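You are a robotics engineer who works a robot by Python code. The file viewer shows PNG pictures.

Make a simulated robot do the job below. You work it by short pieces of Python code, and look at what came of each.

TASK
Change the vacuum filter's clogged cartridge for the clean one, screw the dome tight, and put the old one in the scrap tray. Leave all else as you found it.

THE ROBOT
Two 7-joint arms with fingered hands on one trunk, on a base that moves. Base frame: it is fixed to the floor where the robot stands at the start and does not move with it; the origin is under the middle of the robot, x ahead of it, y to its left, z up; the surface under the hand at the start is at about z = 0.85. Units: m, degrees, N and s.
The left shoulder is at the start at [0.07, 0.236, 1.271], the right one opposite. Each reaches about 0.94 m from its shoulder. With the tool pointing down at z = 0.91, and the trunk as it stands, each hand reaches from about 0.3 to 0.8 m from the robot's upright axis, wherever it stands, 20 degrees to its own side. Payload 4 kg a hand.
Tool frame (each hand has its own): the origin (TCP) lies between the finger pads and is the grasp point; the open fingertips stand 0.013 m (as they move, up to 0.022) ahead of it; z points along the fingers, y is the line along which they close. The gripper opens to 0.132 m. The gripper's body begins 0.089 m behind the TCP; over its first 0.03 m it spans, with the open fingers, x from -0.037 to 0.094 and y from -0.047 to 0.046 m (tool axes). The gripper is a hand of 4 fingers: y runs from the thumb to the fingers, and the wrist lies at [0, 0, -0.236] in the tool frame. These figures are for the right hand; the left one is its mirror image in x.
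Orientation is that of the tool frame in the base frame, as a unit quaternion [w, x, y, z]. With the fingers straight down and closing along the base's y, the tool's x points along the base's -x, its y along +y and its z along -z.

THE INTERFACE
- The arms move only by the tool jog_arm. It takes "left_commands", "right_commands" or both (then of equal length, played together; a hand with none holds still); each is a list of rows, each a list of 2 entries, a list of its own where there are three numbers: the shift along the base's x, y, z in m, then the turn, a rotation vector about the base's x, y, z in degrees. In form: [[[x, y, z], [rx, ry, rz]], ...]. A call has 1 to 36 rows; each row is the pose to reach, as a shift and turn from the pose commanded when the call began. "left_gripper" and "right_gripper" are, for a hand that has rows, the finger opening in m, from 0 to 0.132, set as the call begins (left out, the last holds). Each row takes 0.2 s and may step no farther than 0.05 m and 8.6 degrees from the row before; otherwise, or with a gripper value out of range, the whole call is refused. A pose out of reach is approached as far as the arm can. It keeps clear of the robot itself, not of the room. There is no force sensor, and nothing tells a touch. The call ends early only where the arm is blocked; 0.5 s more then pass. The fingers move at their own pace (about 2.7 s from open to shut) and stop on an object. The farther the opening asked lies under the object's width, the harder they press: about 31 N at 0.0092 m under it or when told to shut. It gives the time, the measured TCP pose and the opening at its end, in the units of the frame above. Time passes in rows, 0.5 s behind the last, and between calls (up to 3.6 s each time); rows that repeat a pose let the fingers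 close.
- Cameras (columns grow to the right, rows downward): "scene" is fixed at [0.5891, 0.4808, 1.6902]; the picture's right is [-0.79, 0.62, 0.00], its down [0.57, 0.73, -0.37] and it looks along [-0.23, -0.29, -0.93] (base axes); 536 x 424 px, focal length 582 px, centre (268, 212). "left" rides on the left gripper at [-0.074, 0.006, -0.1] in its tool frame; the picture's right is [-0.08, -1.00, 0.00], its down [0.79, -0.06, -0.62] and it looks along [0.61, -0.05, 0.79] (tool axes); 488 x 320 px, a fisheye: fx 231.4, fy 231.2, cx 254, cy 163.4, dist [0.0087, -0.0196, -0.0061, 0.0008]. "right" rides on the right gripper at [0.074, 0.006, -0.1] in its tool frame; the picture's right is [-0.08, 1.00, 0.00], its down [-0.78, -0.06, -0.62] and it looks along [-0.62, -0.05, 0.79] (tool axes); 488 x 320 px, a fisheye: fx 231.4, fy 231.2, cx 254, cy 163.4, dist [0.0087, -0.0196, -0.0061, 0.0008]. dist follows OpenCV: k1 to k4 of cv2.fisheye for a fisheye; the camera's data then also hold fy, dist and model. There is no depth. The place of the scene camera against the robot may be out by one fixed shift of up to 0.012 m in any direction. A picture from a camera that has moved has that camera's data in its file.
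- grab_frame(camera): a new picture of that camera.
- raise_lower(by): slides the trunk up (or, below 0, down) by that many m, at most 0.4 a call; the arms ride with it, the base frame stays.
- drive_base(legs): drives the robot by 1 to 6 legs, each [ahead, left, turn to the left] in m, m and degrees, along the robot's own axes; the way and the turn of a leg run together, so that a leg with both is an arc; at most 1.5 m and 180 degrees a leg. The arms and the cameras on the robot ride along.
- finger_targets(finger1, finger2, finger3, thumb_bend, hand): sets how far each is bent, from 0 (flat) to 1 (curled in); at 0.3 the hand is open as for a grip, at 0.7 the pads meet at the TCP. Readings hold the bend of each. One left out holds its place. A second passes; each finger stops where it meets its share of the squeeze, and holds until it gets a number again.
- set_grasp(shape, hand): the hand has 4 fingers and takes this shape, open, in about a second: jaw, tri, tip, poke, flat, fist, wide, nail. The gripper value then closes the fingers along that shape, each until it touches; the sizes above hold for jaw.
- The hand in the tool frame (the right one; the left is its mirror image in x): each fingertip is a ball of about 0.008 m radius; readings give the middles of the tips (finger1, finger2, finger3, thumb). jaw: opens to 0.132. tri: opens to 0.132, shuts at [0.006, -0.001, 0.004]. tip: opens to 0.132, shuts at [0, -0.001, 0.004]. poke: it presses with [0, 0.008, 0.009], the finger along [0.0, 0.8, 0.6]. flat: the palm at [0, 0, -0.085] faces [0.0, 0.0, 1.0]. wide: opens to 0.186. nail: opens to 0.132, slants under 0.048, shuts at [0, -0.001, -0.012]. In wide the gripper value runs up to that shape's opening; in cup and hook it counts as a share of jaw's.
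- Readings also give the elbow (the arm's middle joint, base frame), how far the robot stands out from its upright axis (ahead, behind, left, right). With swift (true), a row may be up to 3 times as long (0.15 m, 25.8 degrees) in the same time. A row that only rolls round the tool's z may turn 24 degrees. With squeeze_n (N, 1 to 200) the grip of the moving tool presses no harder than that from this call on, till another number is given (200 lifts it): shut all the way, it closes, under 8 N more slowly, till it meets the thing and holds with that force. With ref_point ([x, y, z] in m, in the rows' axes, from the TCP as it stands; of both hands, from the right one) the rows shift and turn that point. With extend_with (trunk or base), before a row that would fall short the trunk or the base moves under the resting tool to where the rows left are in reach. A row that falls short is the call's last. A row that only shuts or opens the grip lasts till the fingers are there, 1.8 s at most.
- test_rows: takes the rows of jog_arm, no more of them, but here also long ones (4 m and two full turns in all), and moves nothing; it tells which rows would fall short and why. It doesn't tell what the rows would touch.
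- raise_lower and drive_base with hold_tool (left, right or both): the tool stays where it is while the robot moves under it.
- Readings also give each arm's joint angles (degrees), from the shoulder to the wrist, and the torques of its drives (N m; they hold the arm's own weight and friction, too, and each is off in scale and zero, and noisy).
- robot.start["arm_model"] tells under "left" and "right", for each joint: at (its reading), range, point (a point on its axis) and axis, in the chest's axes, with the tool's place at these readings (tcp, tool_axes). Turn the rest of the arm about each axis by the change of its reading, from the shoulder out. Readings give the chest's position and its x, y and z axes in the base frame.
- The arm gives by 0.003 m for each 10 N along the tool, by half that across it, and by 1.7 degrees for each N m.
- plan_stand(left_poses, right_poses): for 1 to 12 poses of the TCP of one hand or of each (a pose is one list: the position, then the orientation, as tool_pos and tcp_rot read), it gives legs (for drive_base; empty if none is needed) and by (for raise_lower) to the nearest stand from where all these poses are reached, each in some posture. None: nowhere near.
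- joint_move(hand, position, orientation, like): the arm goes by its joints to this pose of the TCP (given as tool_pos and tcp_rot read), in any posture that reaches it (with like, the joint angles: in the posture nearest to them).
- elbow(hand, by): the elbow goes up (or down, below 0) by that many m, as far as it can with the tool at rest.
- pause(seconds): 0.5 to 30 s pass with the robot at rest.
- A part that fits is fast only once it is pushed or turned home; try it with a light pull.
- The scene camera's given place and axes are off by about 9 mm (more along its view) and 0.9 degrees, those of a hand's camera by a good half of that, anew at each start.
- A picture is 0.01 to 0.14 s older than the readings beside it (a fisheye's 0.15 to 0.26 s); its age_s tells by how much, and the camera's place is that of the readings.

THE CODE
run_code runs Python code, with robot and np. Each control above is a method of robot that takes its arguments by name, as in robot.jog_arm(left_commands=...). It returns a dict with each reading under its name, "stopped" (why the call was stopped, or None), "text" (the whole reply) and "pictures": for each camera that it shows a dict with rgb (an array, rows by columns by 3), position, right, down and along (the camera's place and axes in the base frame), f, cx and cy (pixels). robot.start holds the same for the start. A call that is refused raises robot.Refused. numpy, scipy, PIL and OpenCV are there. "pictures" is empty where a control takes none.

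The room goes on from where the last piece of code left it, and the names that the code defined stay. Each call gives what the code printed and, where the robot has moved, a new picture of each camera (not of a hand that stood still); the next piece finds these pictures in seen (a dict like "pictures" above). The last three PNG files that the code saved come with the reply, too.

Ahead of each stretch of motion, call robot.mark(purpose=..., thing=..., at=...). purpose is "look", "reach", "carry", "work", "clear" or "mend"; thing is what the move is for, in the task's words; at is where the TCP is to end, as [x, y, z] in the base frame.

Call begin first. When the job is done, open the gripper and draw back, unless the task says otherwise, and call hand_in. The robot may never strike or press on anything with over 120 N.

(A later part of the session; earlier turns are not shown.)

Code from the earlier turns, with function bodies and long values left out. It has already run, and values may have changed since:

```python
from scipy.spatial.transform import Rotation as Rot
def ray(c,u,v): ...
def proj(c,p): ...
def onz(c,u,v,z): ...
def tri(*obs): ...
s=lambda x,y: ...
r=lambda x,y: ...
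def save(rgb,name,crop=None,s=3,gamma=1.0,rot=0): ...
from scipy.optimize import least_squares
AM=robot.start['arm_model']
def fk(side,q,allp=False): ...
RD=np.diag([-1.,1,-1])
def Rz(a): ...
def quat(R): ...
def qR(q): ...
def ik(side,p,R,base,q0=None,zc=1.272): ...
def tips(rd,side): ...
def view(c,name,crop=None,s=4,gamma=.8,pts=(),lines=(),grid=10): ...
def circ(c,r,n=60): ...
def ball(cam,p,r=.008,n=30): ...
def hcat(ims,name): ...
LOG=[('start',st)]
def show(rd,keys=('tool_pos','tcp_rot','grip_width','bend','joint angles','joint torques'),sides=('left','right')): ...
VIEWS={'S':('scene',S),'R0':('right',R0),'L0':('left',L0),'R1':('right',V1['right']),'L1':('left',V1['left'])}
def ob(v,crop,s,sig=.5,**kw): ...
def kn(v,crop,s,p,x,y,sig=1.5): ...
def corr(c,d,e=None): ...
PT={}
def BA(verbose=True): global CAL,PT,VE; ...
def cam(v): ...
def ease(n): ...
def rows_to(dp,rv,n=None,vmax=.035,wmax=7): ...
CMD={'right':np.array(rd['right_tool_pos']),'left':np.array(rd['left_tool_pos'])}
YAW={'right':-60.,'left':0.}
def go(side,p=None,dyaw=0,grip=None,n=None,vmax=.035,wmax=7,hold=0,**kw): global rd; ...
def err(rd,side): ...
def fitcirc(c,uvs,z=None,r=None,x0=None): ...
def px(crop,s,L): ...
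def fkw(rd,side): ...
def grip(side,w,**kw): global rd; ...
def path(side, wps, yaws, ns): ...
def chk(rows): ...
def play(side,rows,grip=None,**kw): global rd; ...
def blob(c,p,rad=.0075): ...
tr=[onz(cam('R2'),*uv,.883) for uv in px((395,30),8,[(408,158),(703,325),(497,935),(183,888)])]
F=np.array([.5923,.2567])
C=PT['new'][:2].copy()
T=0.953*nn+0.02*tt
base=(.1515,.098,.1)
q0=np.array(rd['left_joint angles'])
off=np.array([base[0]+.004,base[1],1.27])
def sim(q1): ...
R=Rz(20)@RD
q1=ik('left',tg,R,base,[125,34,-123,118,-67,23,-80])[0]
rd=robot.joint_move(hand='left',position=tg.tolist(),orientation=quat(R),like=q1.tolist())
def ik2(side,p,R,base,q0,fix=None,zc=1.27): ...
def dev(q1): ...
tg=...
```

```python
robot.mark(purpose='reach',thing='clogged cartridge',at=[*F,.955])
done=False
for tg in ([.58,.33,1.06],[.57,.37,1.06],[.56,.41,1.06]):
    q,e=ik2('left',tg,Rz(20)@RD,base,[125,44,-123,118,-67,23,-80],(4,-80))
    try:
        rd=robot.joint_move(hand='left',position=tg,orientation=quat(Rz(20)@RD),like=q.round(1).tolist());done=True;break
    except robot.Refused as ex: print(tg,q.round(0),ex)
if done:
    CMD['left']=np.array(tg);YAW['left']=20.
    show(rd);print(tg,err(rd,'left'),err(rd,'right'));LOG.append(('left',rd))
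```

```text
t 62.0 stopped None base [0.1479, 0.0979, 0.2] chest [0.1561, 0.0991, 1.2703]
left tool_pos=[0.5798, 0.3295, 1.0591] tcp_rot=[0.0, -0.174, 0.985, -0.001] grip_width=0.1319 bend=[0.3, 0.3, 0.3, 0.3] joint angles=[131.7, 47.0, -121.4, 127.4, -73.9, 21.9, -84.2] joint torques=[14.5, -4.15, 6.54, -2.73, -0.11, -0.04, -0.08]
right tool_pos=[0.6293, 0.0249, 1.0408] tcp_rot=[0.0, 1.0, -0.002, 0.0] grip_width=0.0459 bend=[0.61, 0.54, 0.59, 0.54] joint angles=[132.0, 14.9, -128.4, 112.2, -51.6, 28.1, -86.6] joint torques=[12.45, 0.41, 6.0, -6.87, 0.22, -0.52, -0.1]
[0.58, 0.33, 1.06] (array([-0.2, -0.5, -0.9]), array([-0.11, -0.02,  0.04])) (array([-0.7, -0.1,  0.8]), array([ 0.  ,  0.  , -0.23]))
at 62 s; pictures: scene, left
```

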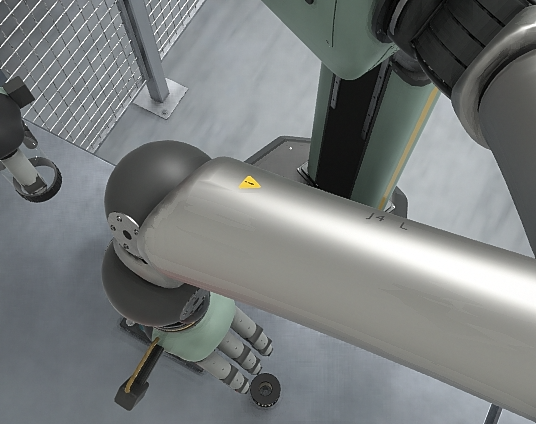

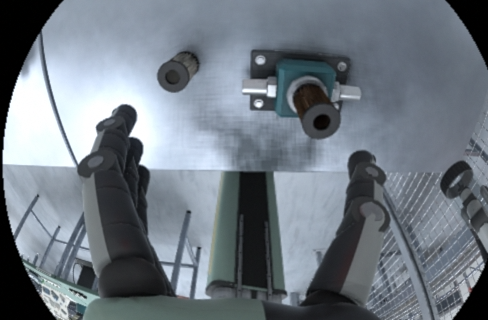

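```python
VIEWS['L4']=('left',seen['left'])
pts=[PT[k] for k in('b1','b2','b3','b4','old','new')]
view(cam('L4'),'l.png',(145,35,370,150),7,.6,pts=pts)
rows=path('left',[[*F,1.03],[*F,.955],[*F,1.03],[*T,.96],[*T,.895],[*T,.97],[*C,.97],[*C,.89],[*C,1.03],[*F,1.03]],[20]*10,[3,2,2,7,2,2,7,2,2,2])
print(robot.test_rows(left_commands=rows)['text'])
```

```text
every row is in reach
left fingertips at the last pose, as now bent (base frame): [[0.589, 0.334, 1.025], [0.567, 0.326, 1.025], [0.545, 0.318, 1.025], [0.618, 0.185, 1.026]]
at 62 s; pictures: scene, l.png
```

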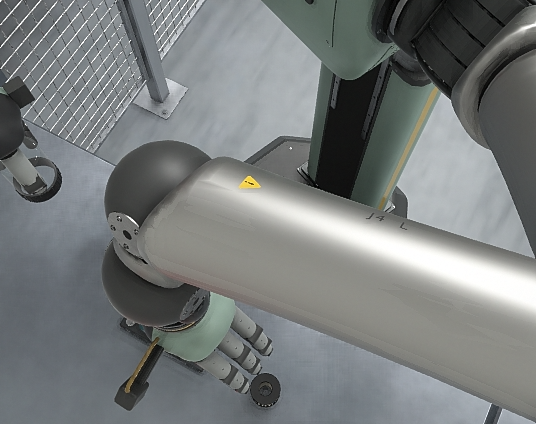

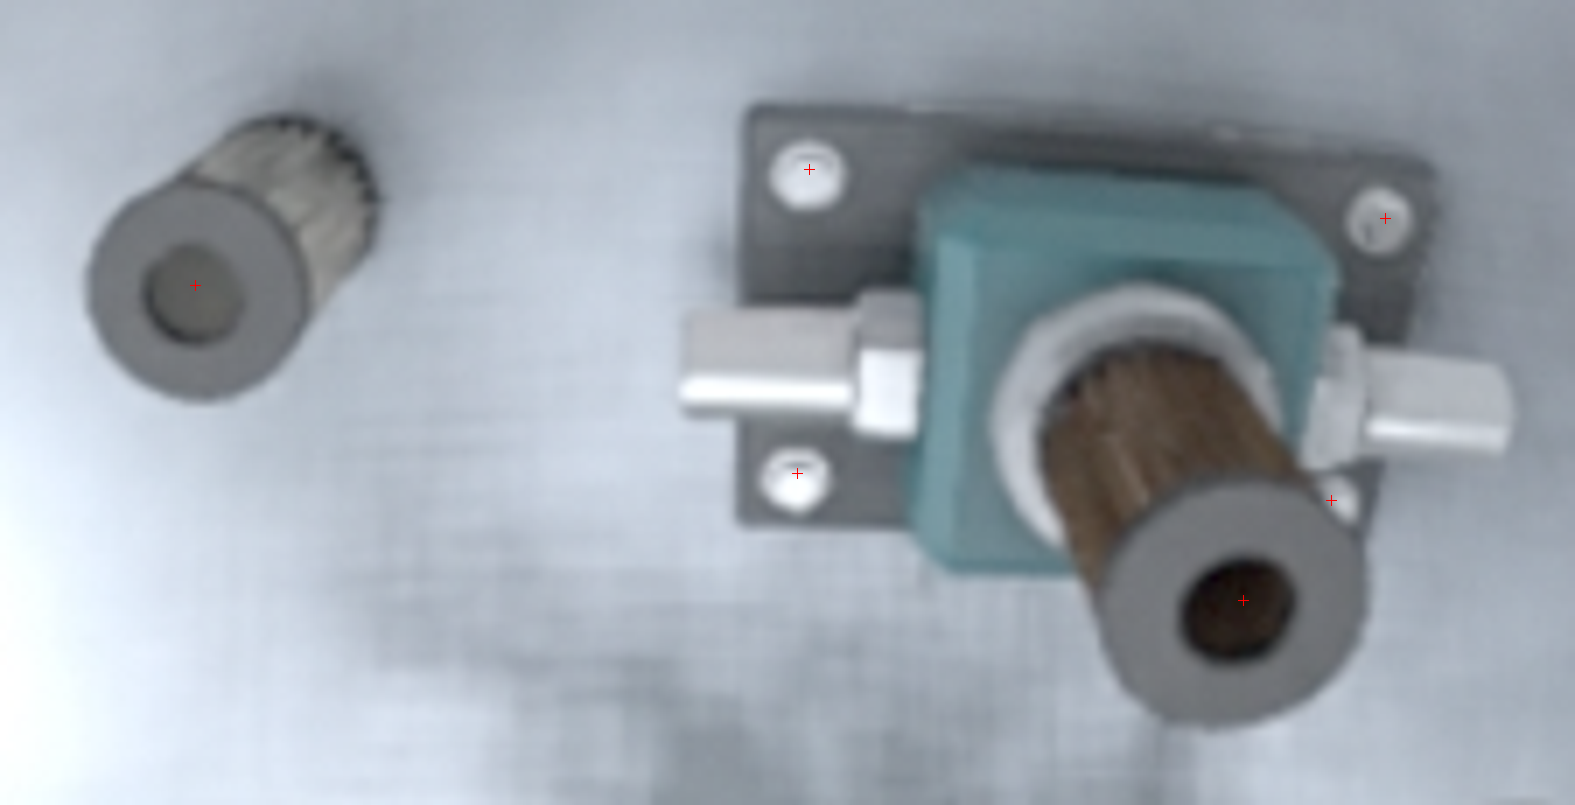

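```python
ob('L4',(145,35),7,b3=(808,175),b2=(796,479),b4=(1379,220),old=(1237,609),new=(194,294))
BA(False);print(PT['old'],PT['new'],np.mean([PT[b] for b in('b1','b2','b3','b4')],0))
F=PT['old'][:2].copy()
rows=path('left',[[.582,.32,1.055],[F[0]-.001,F[1]+.01,1.018],[*F,1.0],[*F,.962],[*F,.955]],[20]*5,[1,3,1,2,1]);chk(rows)
robot.mark(purpose='reach',thing='clogged cartridge',at=[*F,.955])
play('left',rows,grip=.072)
VIEWS['L5']=('left',robot.grab_frame(camera='left')['pictures']['left'])
Ls=[circ(PT['old'],.02),circ([*F,.912],.02)]
view(cam('L5'),'l.png',(130,0,400,250),5,.7,lines=Ls+[ball(cam('L5'),p) for p in tips(rd,'left')],pts=pts)
```

```text
[0.59214599 0.2563691  0.9722265 ] [0.5519891  0.41388063 0.90911324] [0.59247289 0.25633394 0.85939689]
8 rows, max step 0.0219 0.0
t 64.6 stopped None base [0.1479, 0.0979, 0.2] chest [0.1563, 0.0988, 1.27]
left tool_pos=[0.5923, 0.2558, 0.9549] tcp_rot=[0.0, -0.174, 0.985, -0.001] grip_width=0.0717 bend=[0.48, 0.48, 0.48, 0.48] joint angles=[115.5, 33.4, -122.4, 122.3, -64.0, 8.5, -75.1] joint torques=[17.1, -1.33, 6.55, -1.52, -0.08, -0.04, -0.02]
cmd [0.5921 0.2564 0.955 ] 20.0 err (array([ 0.2, -0.6, -0.1]), array([-0.11, -0.02,  0.04]))
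at 65 s; pictures: scene, left, l.png
```

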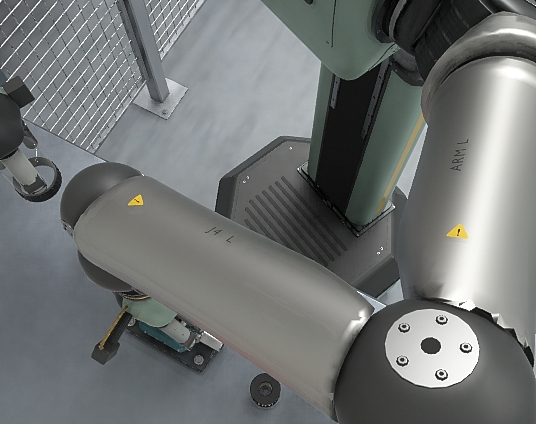

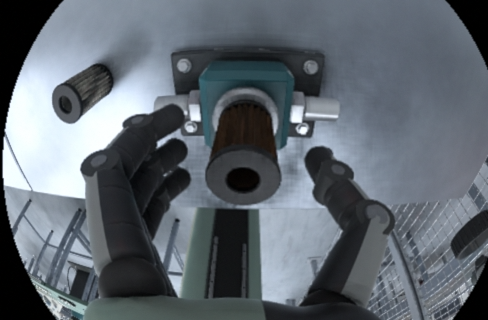

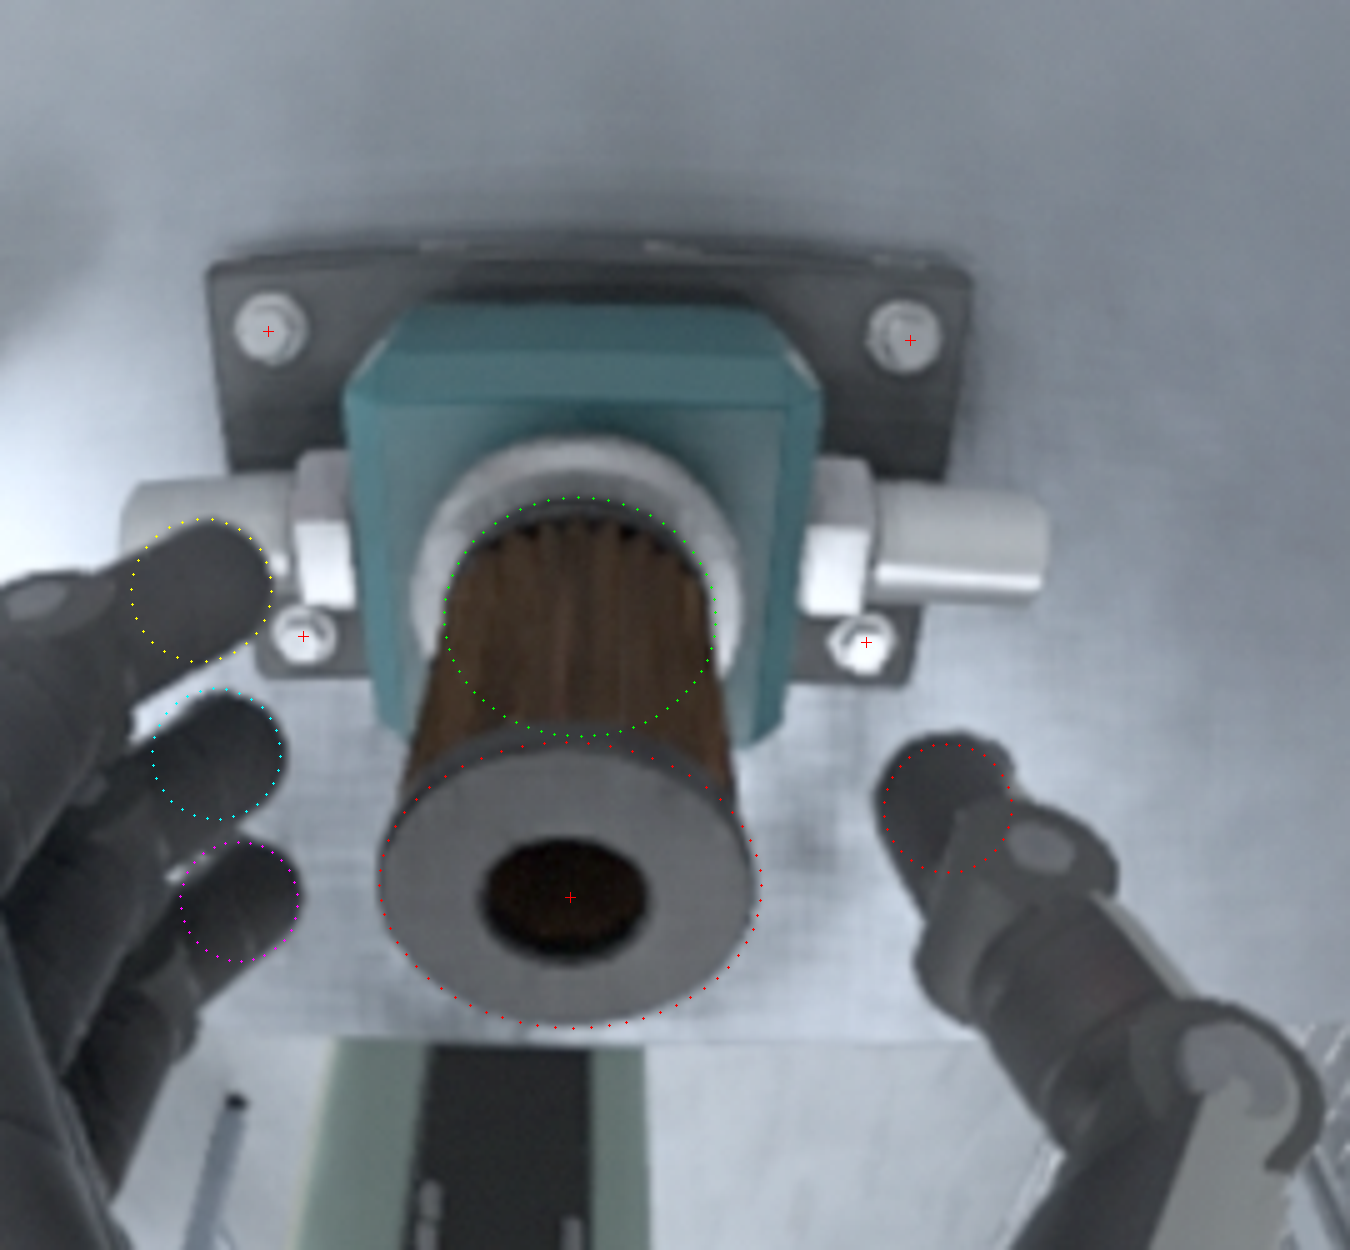

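```python
ob('L5',(130,0),5,b3=(270,329),b4=(905,337),b2=(303,635),b1=(863,644),old=(565,900))
ob('L5',(0,0),1,1.,new=(65.5,105))
grip('left',0.0,squeeze_n=20)
H0=robot.grab_frame(camera='left')['pictures']['left'];RDg=rd
print(rd['left_grip_width'])
```

```text
t 66.7 stopped None base [0.1479, 0.0979, 0.2] chest [0.1564, 0.0988, 1.27]
left tool_pos=[0.5924, 0.2559, 0.9549] tcp_rot=[0.001, -0.174, 0.985, 0.0] grip_width=0.0279 bend=[0.65, 0.59, 0.65, 0.6] joint angles=[115.5, 33.3, -122.4, 122.3, -64.0, 8.5, -75.1] joint torques=[16.35, -1.35, 6.71, -1.59, -0.01, -0.08, 0.06]
err (array([ 0.3, -0.5, -0.1]), array([ 0.02, -0.11,  0.04])) [[-0.023, 0.0172, 0.0044], [-0.0004, 0.0261, 0.0055], [0.0222, 0.0173, 0.0052], [0.0001, -0.0266, 0.0034]]
0.0279
at 67 s; pictures: scene, left
```

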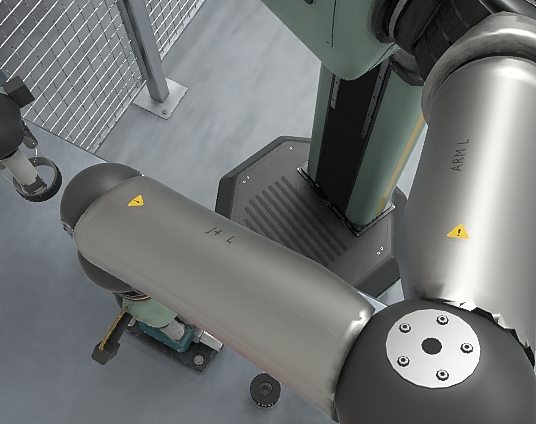

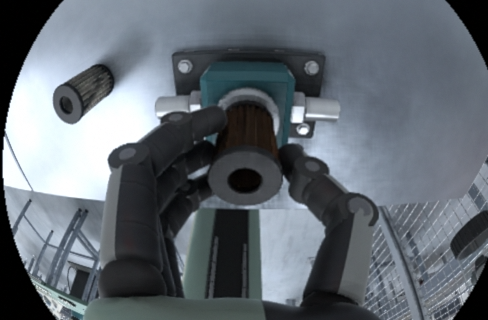

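```python
SEAT=dict(cmd=CMD['left'].copy(),pos=np.array(rd['left_tool_pos']))
Rr0=robot.grab_frame(camera='right')['pictures']['right']
robot.mark(purpose='carry',thing='clogged cartridge',at=[*T,.896])
rows=[[[0,0,z],[0,0,0]] for z in (.002,.005,.009,.015,.023,.033,.043,.05)]
play('left',rows);print(rd['left_fingertips'])
H1=robot.grab_frame(camera='left')['pictures']['left'];Rr1=robot.grab_frame(camera='right')['pictures']['right']
VIEWS['L6']=('left',H1);VIEWS['R12']=('right',Rr1)
a=view(H0,None,(180,40,320,220),6,.6);b=view(H1,None,(180,40,320,220),6,.6);hcat([a,b],'l.png')
a=view(Rr0,None,(20,65,165,215),6,.6);b=view(Rr1,None,(20,65,165,215),6,.6);hcat([a,b],'r.png')
```

```text
t 68.7 stopped None base [0.1479, 0.0979, 0.2] chest [0.1555, 0.0965, 1.272]
left tool_pos=[0.5939, 0.2576, 1.0055] tcp_rot=[0.001, -0.174, 0.985, -0.001] grip_width=0.0245 bend=[0.67, 0.6, 0.69, 0.6] joint angles=[121.5, 34.5, -119.9, 123.4, -66.8, 15.2, -74.7] joint torques=[15.97, -2.23, 6.84, -2.92, -0.08, -0.01, -0.04]
cmd [0.5921 0.2564 1.005 ] 20.0 err (array([1.8, 1.2, 0.5]), array([-0.09, -0.13,  0.04]))
[[-0.0235, 0.0118, 0.0049], [0.0001, 0.0249, 0.0052], [0.0232, 0.0115, 0.0055], [-0.0001, -0.0255, 0.0026]]
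at 69 s; pictures: scene, left, l.png, r.png
```

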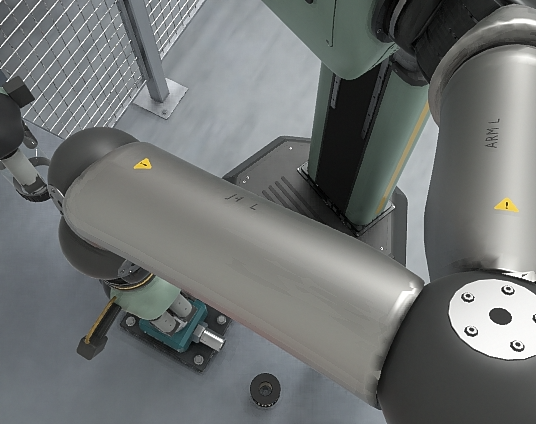

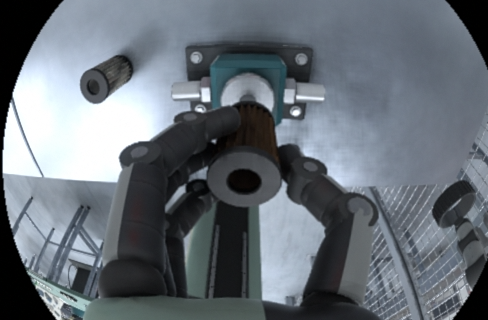

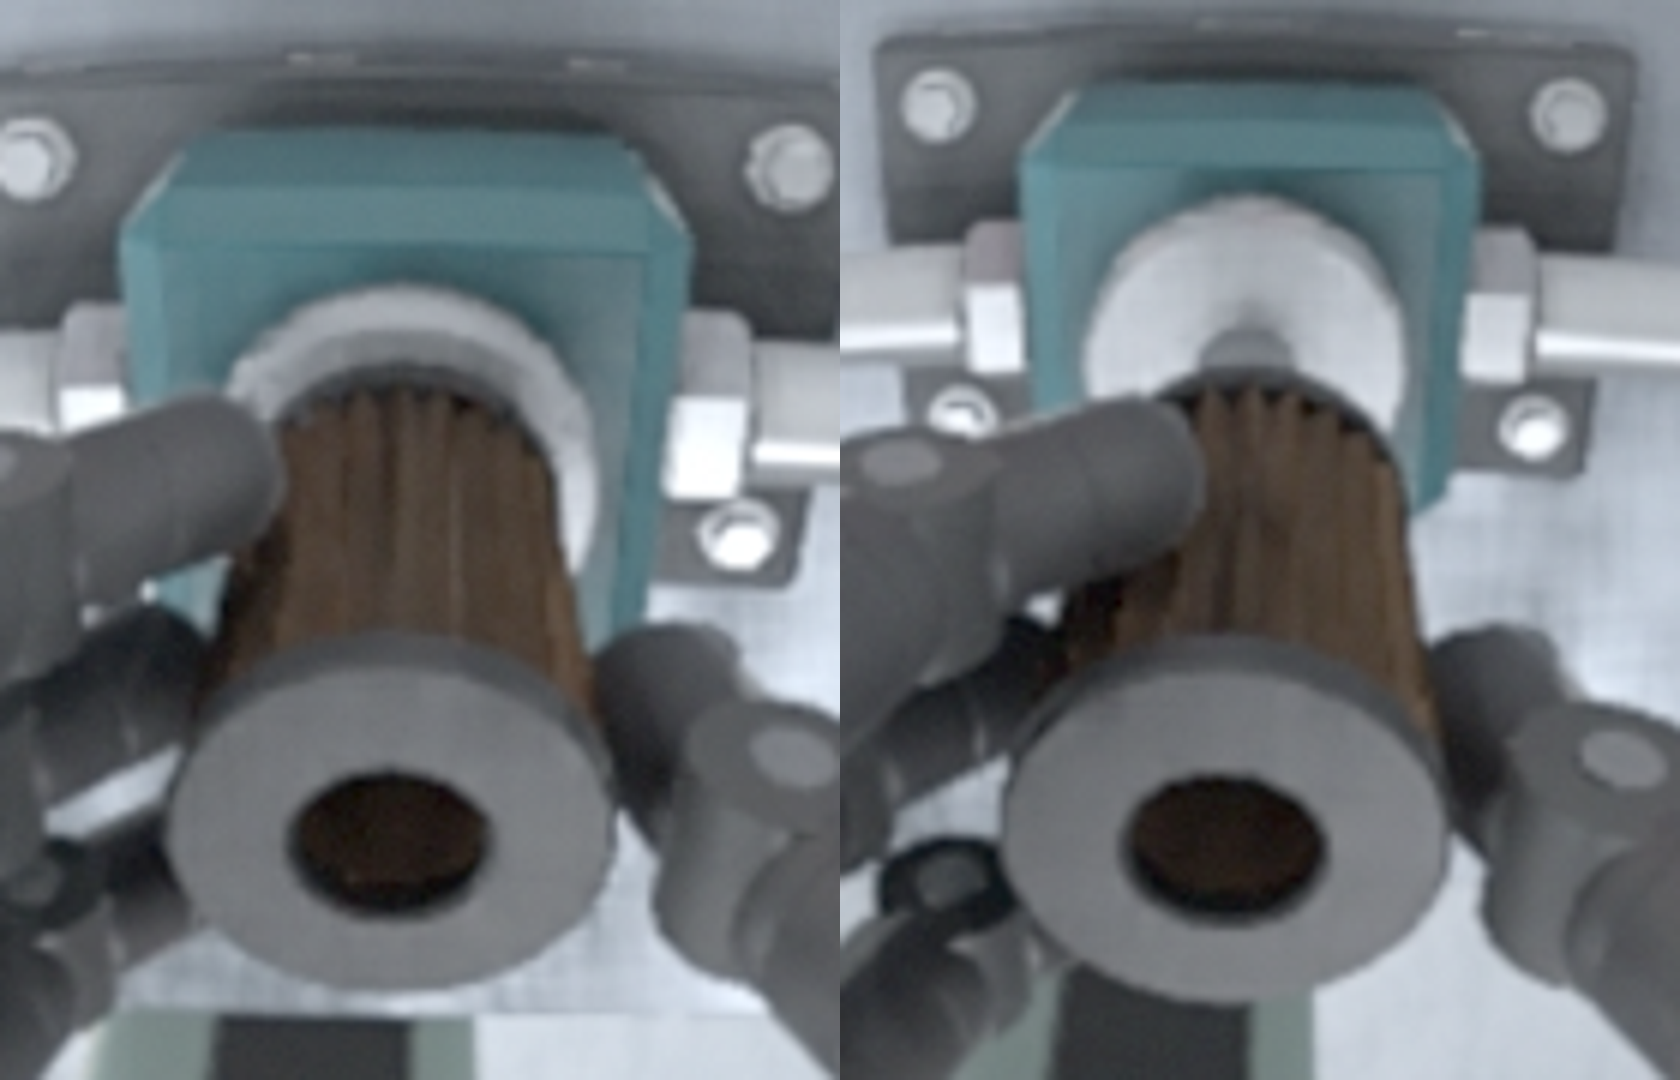

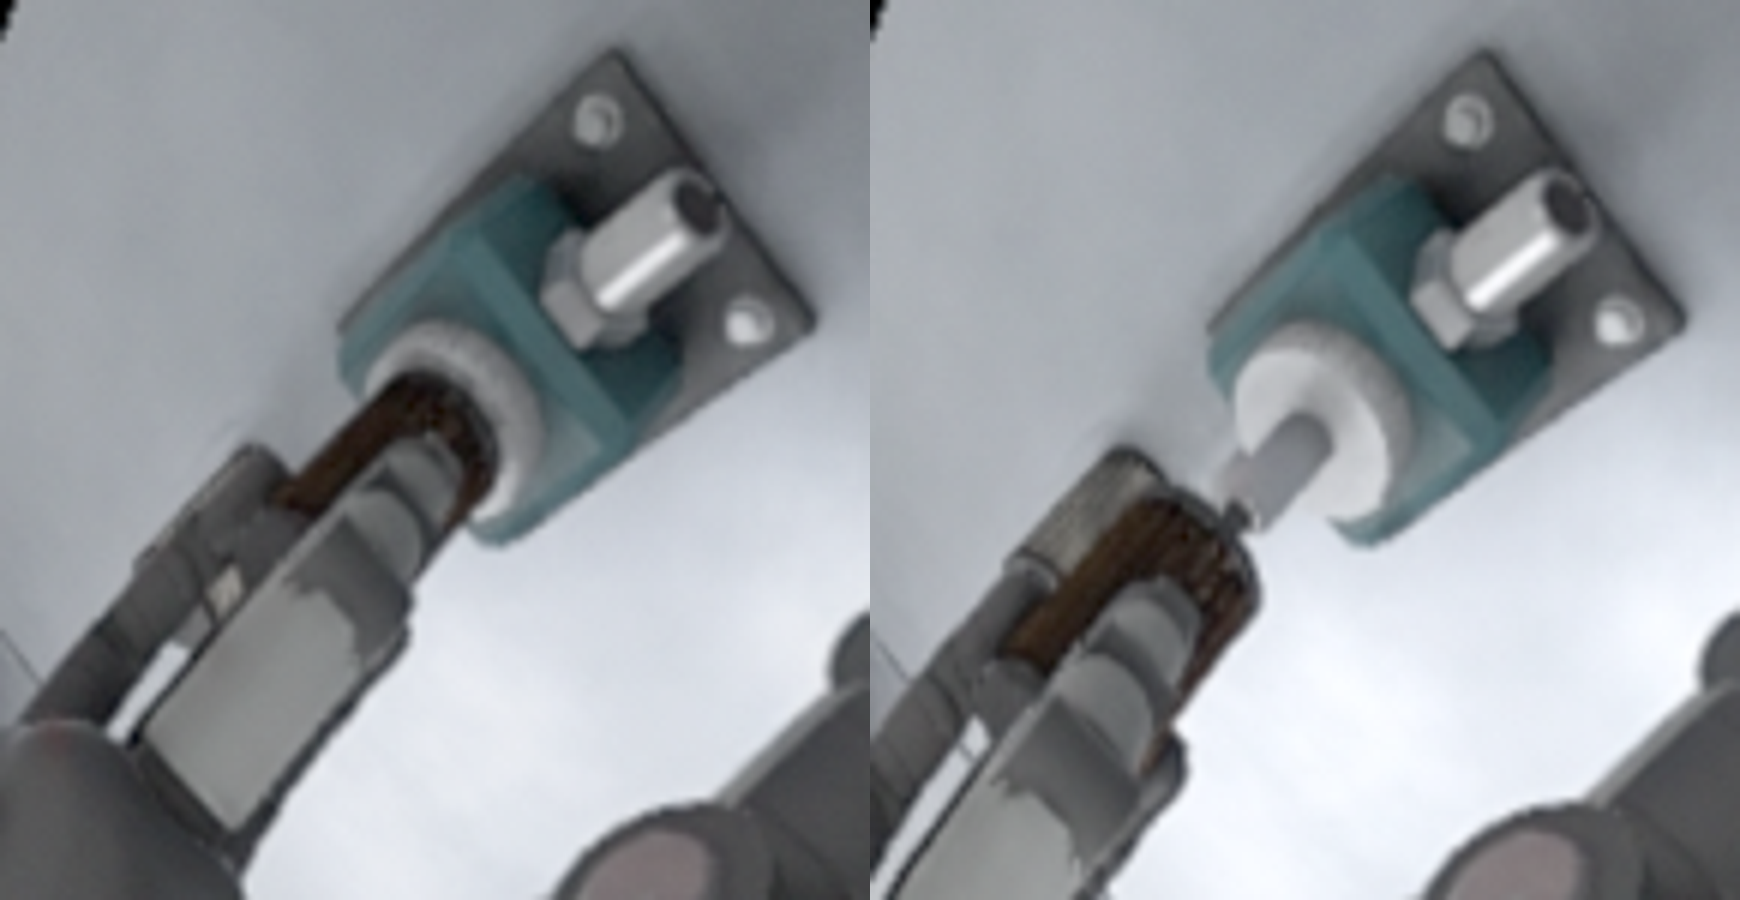

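```python
c=cam('R12')
a=view(c,None,(65,120,115,170),16,.7);b=view(c,None,(65,120,115,170),16,.7,lines=[circ([*F,.914],.0078,24),circ([*F,.948],.0078,24),circ([F[0]+.001,F[1]+.001,.963],.02,40),circ([*F,.914],.0245)]);hcat([a,b],'r.png')
```

```text
at 69 s; pictures: r.png
```

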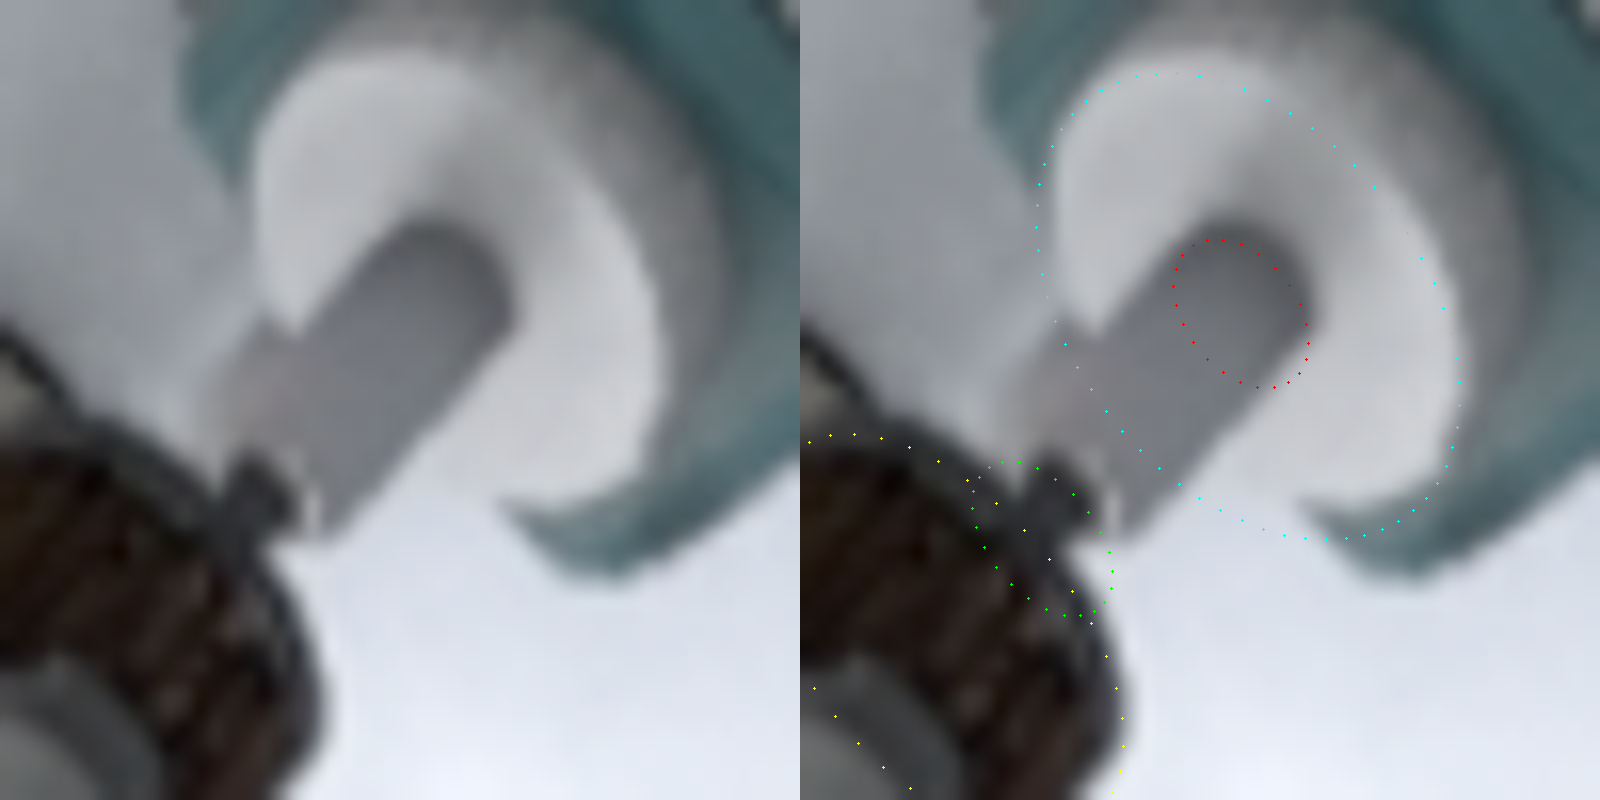

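```python
p0=CMD['left'].copy();rows=[]
n=11
for e in ease(n):
    xy=p0[:2]+(T-p0[:2])*e
    z=p0[2]+0.010*np.sin(np.pi*min(1,e*1.6))-0.045*max(0,(e-.45)/.55)**2
    rows.append([[*(xy-p0[:2]).tolist(),float(z-p0[2])],[0,0,0]])
for z in(.937,.917,.907): rows.append([[*(T-p0[:2]).tolist(),float(z-p0[2])],[0,0,0]])
chk(rows);print(np.round([np.array(r[0])+p0 for r in rows],3))
t=robot.test_rows(left_commands=rows)['text'];print(t)
if t.startswith('every'):
    play('left',rows)
    H2=robot.grab_frame(camera='left')['pictures']['left'];VIEWS['L7']=('left',H2)
    view(cam('L7'),'l.png',(90,0,420,260),4,.7,pts=tr,lines=[circ([*T,.853],.02)])
```

```text
14 rows, max step 0.0356 0.0
[[0.608 0.265 1.008]
 [0.629 0.276 1.011]
 [0.654 0.289 1.014]
 [0.683 0.305 1.015]
 [0.713 0.321 1.013]
 [0.744 0.337 1.007]
 [0.774 0.353 0.998]
 [0.803 0.368 0.99 ]
 [0.828 0.382 0.979]
 [0.849 0.393 0.969]
 [0.865 0.401 0.96 ]
 [0.865 0.401 0.937]
 [0.865 0.401 0.917]
 [0.865 0.401 0.907]]
every row is in reach
left fingertips at the last pose, as now bent (base frame): [[0.882, 0.421, 0.902], [0.856, 0.425, 0.902], [0.839, 0.404, 0.902], [0.873, 0.378, 0.904]]
t 72.6 stopped None base [0.1479, 0.0979, 0.2] chest [0.1572, 0.098, 1.2677]
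left tool_pos=[0.8638, 0.4, 0.9053] tcp_rot=[-0.001, -0.174, 0.985, 0.0] grip_width=0.0238 bend=[0.68, 0.6, 0.69, 0.6] joint angles=[96.7, 13.3, -139.1, 37.4, -62.0, 40.5, -128.3] joint torques=[25.66, -0.41, 2.62, -5.66, -0.07, -0.19, 0.0]
cmd [0.8646 0.4014 0.907 ] 20.0 err (array([-0.8, -1.4, -1.7]), array([-0.02,  0.11,  0.04]))
at 73 s; pictures: scene, left, l.png
```

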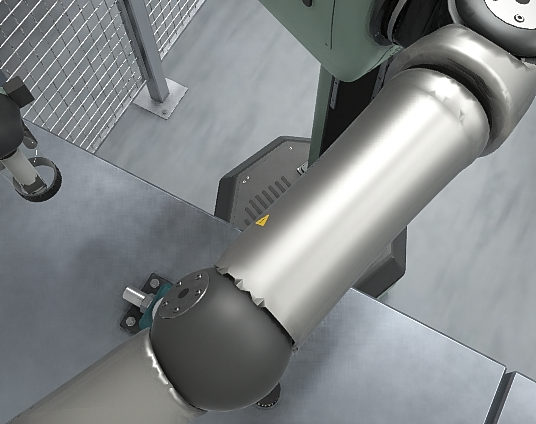

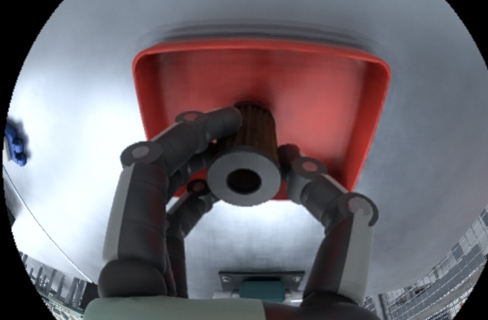

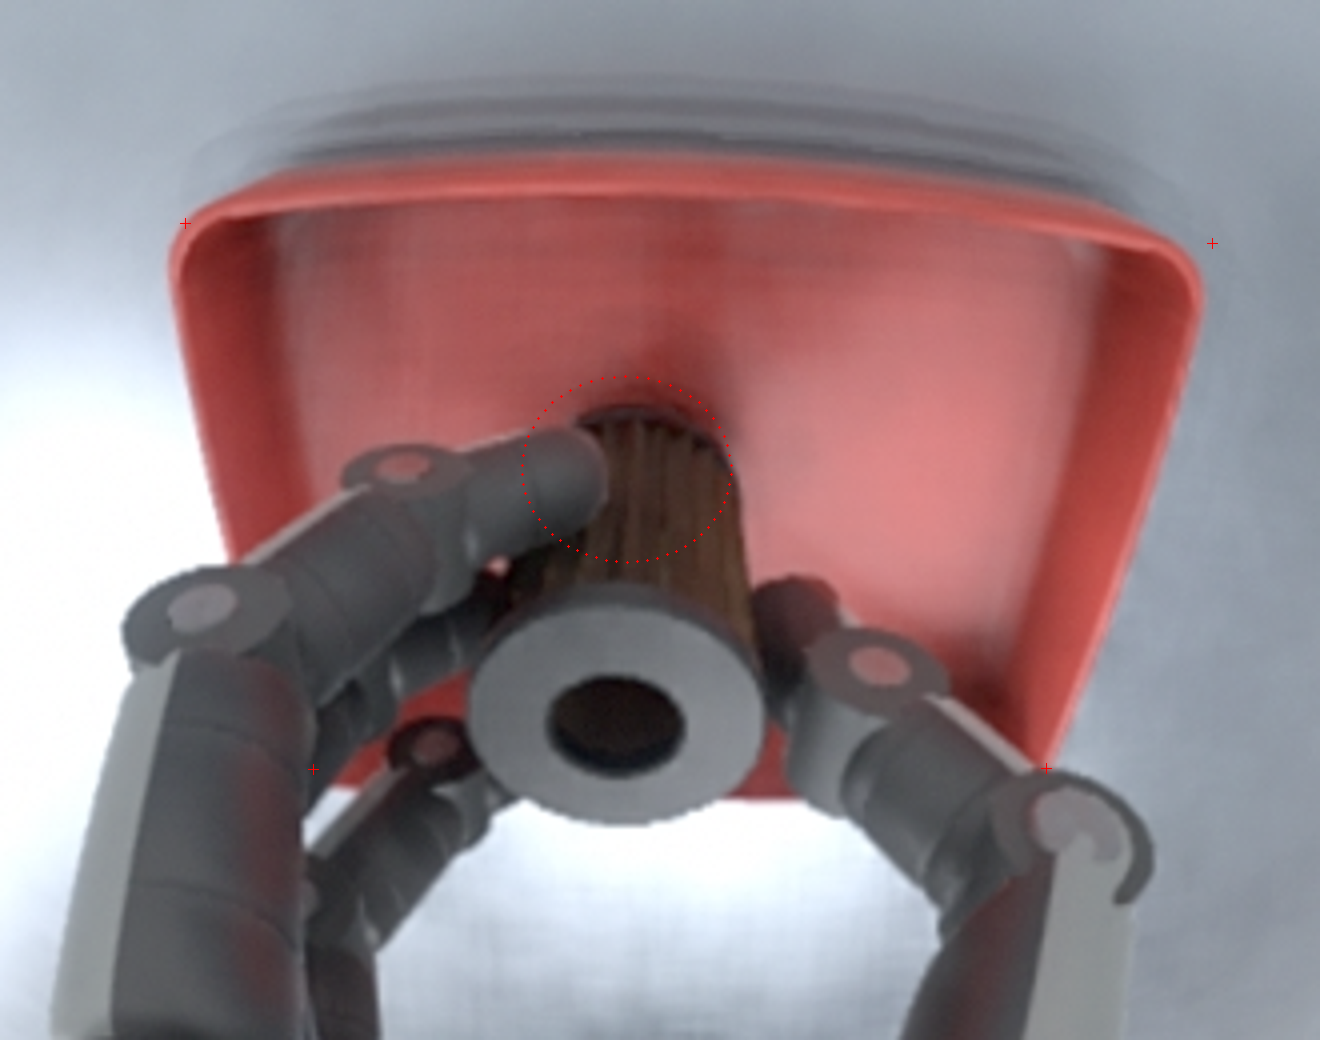

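```python
go('left',CMD['left']+[0,0,-.011],n=3)
robot.mark(purpose='clear',thing='clogged cartridge',at=[*T,.96])
grip('left',0.072)
H3=robot.grab_frame(camera='left')['pictures']['left']
view(H3,'l.png',(90,0,420,260),3,.7)
```

```text
t 73.5 stopped None base [0.1479, 0.0979, 0.2] chest [0.1567, 0.0978, 1.2678]
left tool_pos=[0.8642, 0.402, 0.8973] tcp_rot=[0.0, -0.174, 0.985, 0.001] grip_width=0.0238 bend=[0.68, 0.6, 0.69, 0.6] joint angles=[95.5, 13.0, -139.4, 36.5, -61.1, 40.5, -128.1] joint torques=[23.23, -0.75, 2.33, -5.45, 0.0, -0.04, 0.0]
cmd [0.8646 0.4014 0.896 ] 20.0 err (array([-0.4,  0.6,  1.3]), array([0.11, 0.02, 0.04]))
t 75.4 stopped None base [0.1479, 0.0979, 0.2] chest [0.1572, 0.098, 1.2677]
left tool_pos=[0.8629, 0.4013, 0.8964] tcp_rot=[-0.001, -0.174, 0.985, 0.001] grip_width=0.0732 bend=[0.48, 0.48, 0.48, 0.48] joint angles=[95.4, 13.0, -139.3, 36.5, -61.0, 40.5, -128.1] joint torques=[25.25, -0.51, 2.39, -5.6, -0.02, -0.07, -0.03]
err (array([-1.7, -0.1,  0.4]), array([0.09, 0.13, 0.04])) [[-0.0237, 0.0444, 0.0059], [0.0001, 0.0454, 0.0061], [0.0235, 0.0438, 0.0047], [0.0, -0.0456, 0.0039]]
at 75 s; pictures: scene, left, l.png
```

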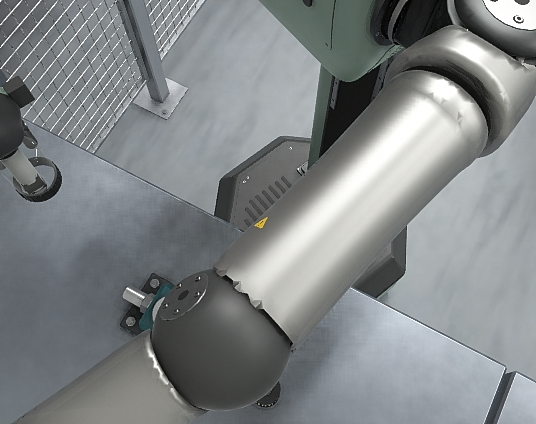

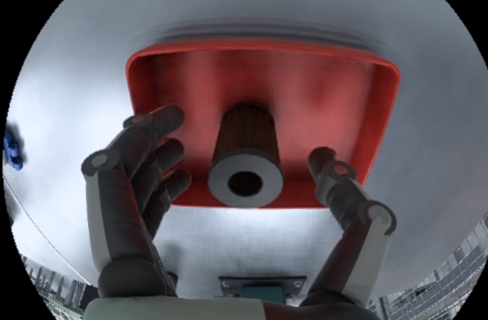

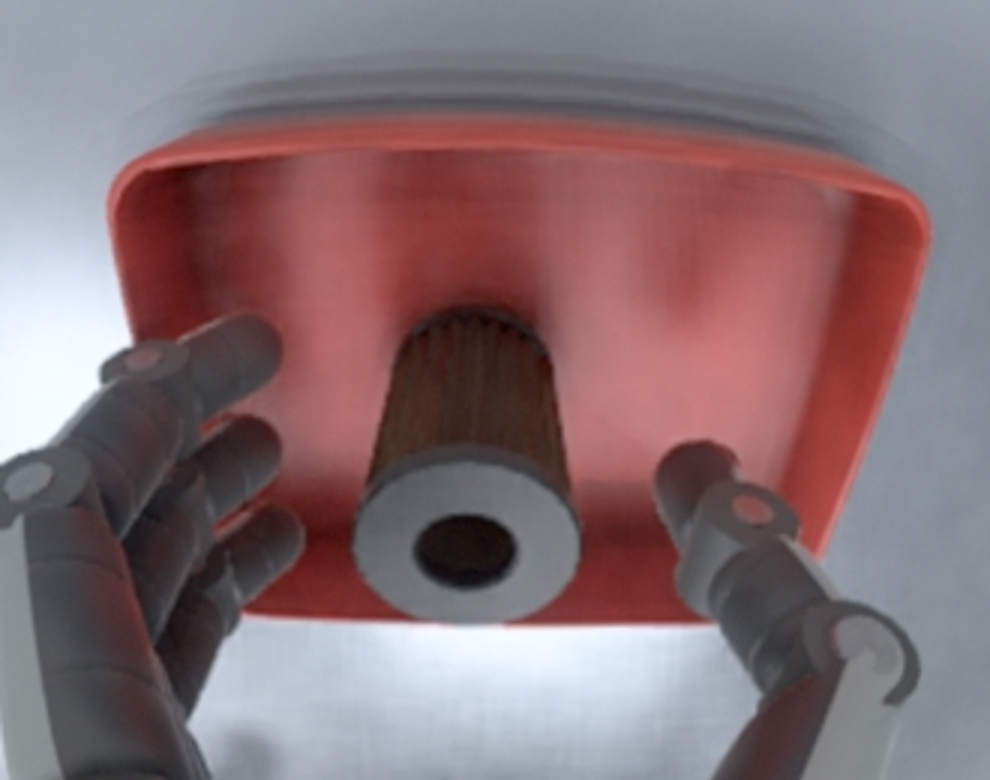

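```python
BA(False);print(PT['old'],PT['new'])
C=PT['new'][:2].copy();zc=PT['new'][2]-(PT['old'][2]-.955);print(zc)
d=(C-T)/np.linalg.norm(C-T)
rows=path('left',[[*T,.908],[*T,.935],[*(T+d*.012),.952],[*(T+d*.04),.96],[*(C-d*.04),.96],[*(C-d*.012),.953],[*C,.936],[*C,.902],[*C,zc]],[20]*9,[1,1,1,1,6,1,1,2,1]);chk(rows)
t=robot.test_rows(left_commands=rows)['text'];print(t)
if t.startswith('every'):
    robot.mark(purpose='reach',thing='clean cartridge',at=[*C,zc])
    play('left',rows,grip=.066)
    VIEWS['L8']=('left',robot.grab_frame(camera='left')['pictures']['left'])
    a=view(VIEWS['L5'][1],None,(160,60,340,230),5,.7);b=view(cam('L8'),None,(160,60,340,230),5,.7,lines=[circ(PT['new'],.02)]);hcat([a,b],'l.png')
```

```text
[0.59221446 0.25649456 0.97239775] [0.55206142 0.41396818 0.90940162]
0.892003873472413
15 rows, max step 0.0388 0.0
every row is in reach
left fingertips at the last pose, as now bent (base frame): [[0.559, 0.463, 0.886], [0.537, 0.456, 0.886], [0.515, 0.447, 0.887], [0.568, 0.371, 0.888]]
t 79.5 stopped None base [0.1479, 0.0979, 0.2] chest [0.1561, 0.0984, 1.27]
left tool_pos=[0.552, 0.4144, 0.8928] tcp_rot=[-0.001, -0.174, 0.985, 0.0] grip_width=0.0652 bend=[0.5, 0.5, 0.5, 0.5] joint angles=[110.5, 61.4, -128.5, 125.7, -67.8, -3.8, -99.8] joint torques=[12.63, -4.27, 7.23, -0.09, -0.05, -0.03, 0.05]
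cmd [0.5521 0.414  0.892 ] 20.0 err (array([-0.1,  0.4,  0.8]), array([-0.02,  0.11,  0.04]))
at 80 s; pictures: scene, left, l.png
```

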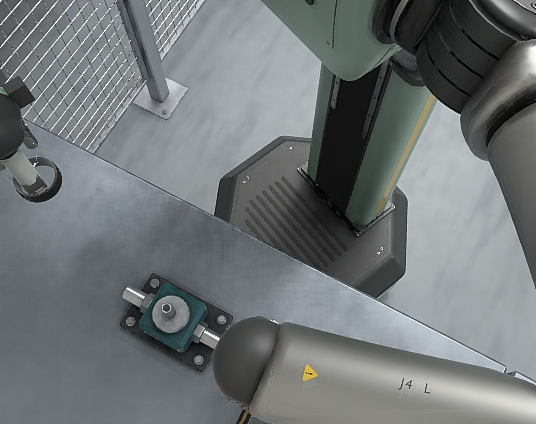

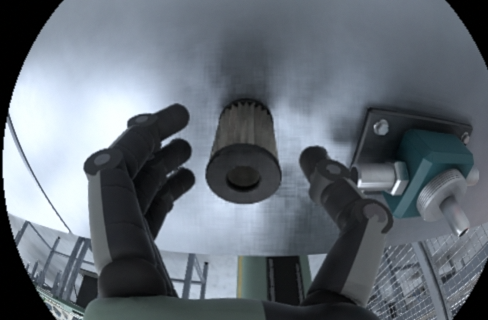

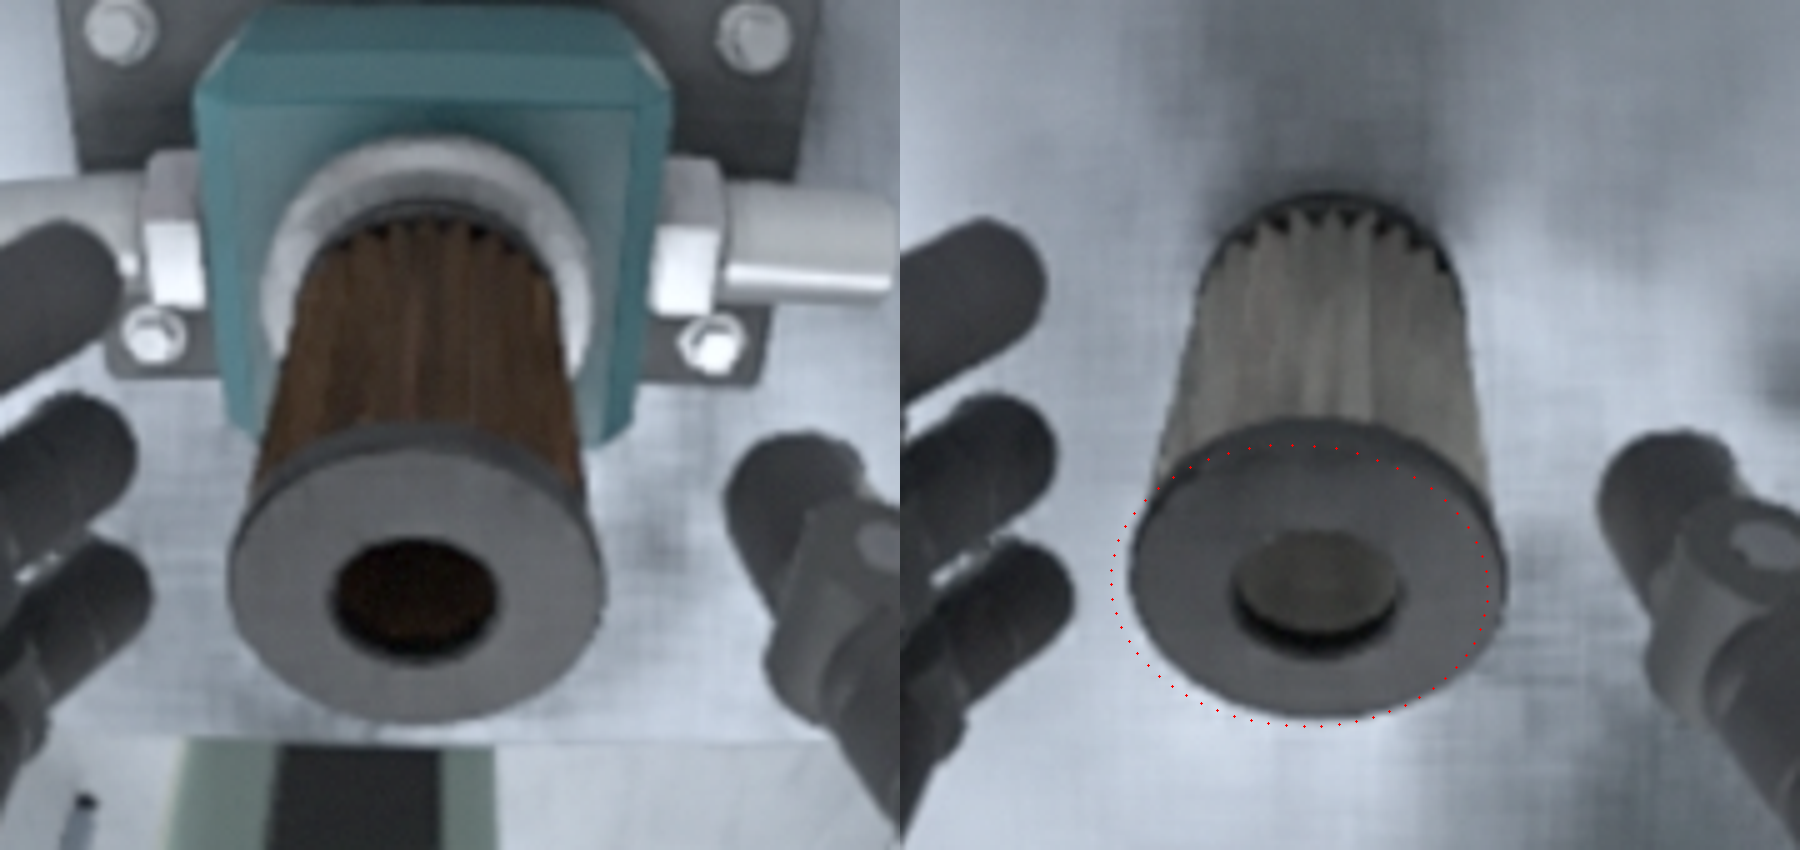

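```python
VIEWS['S12']=('scene',seen['scene']);VIEWS['R13']=('right',robot.grab_frame(camera='right')['pictures']['right'])
grip('left',0.0,squeeze_n=20)
F=PT['old'][:2].copy();d=(F-C)/np.linalg.norm(F-C)
rows=path('left',[[*C,.899],[*C,.92],[*(C+d*.008),.95],[*(C+d*.028),.98],[*(C+d*.055),1.0],[*(F-d*.03),1.008],[*(F-d*.008),1.005],[*F,.998]],[20]*8,[1,1,1,1,1,3,1,1]);chk(rows)
robot.mark(purpose='carry',thing='clean cartridge',at=[*F,.955])
play('left',rows);print(rd['left_fingertips'])
H4=robot.grab_frame(camera='left')['pictures']['left'];Rr2=robot.grab_frame(camera='right')['pictures']['right']
VIEWS['L9']=('left',H4);VIEWS['R14']=('right',Rr2)
a=view(H1,None,(180,40,320,220),6,.6);b=view(H4,None,(180,40,320,220),6,.6);hcat([a,b],'l.png')
a=view(VIEWS['R13'][1],None,(55,110,125,180),12,.6);b=view(Rr2,None,(55,110,125,180),12,.6);hcat([a,b],'r.png')
a=view(cam('S12'),None,(140,280,200,340),12,.8,lines=[circ([*F,.943],.0078,24),circ([*F,.913],.0245)]);b=view(cam('L8'),None,(405,155,485,245),9,.8,lines=[circ([*F,.943],.0078,24),circ([*F,.913],.0245)]);hcat([a,b],'s.png')
```

```text
t 81.4 stopped None base [0.1479, 0.0979, 0.2] chest [0.1561, 0.0985, 1.27]
left tool_pos=[0.5519, 0.4145, 0.8927] tcp_rot=[-0.001, -0.174, 0.985, 0.0] grip_width=0.0296 bend=[0.66, 0.59, 0.65, 0.58] joint angles=[110.4, 61.4, -128.6, 125.7, -67.8, -3.9, -99.8] joint torques=[12.71, -3.8, 6.43, 0.37, -0.05, -0.03, 0.02]
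err (array([-0.2,  0.5,  0.7]), array([-0.02,  0.11,  0.04])) [[-0.0223, 0.0143, 0.0067], [-0.0003, 0.0264, 0.0057], [0.0237, 0.0162, 0.0048], [-0.0006, -0.0273, 0.0029]]
10 rows, max step 0.0361 0.0
t 83.9 stopped None base [0.1479, 0.0979, 0.2] chest [0.1567, 0.098, 1.2688]
left tool_pos=[0.5918, 0.2548, 0.9963] tcp_rot=[-0.001, -0.174, 0.985, 0.0] grip_width=0.0242 bend=[0.68, 0.6, 0.72, 0.6] joint angles=[118.1, 34.8, -116.4, 123.0, -69.8, 13.9, -74.7] joint torques=[16.82, -1.28, 6.83, -2.01, 0.11, -0.2, -0.06]
cmd [0.5922 0.2565 0.998 ] 20.0 err (array([-0.4, -1.7, -1.7]), array([-0.02,  0.11,  0.04]))
[[-0.023, 0.0106, 0.0048], [0.0001, 0.0239, 0.0056], [0.0227, 0.0044, 0.0031], [-0.0003, -0.0259, 0.003]]
at 84 s; pictures: scene, left, l.png, r.png, s.png
```

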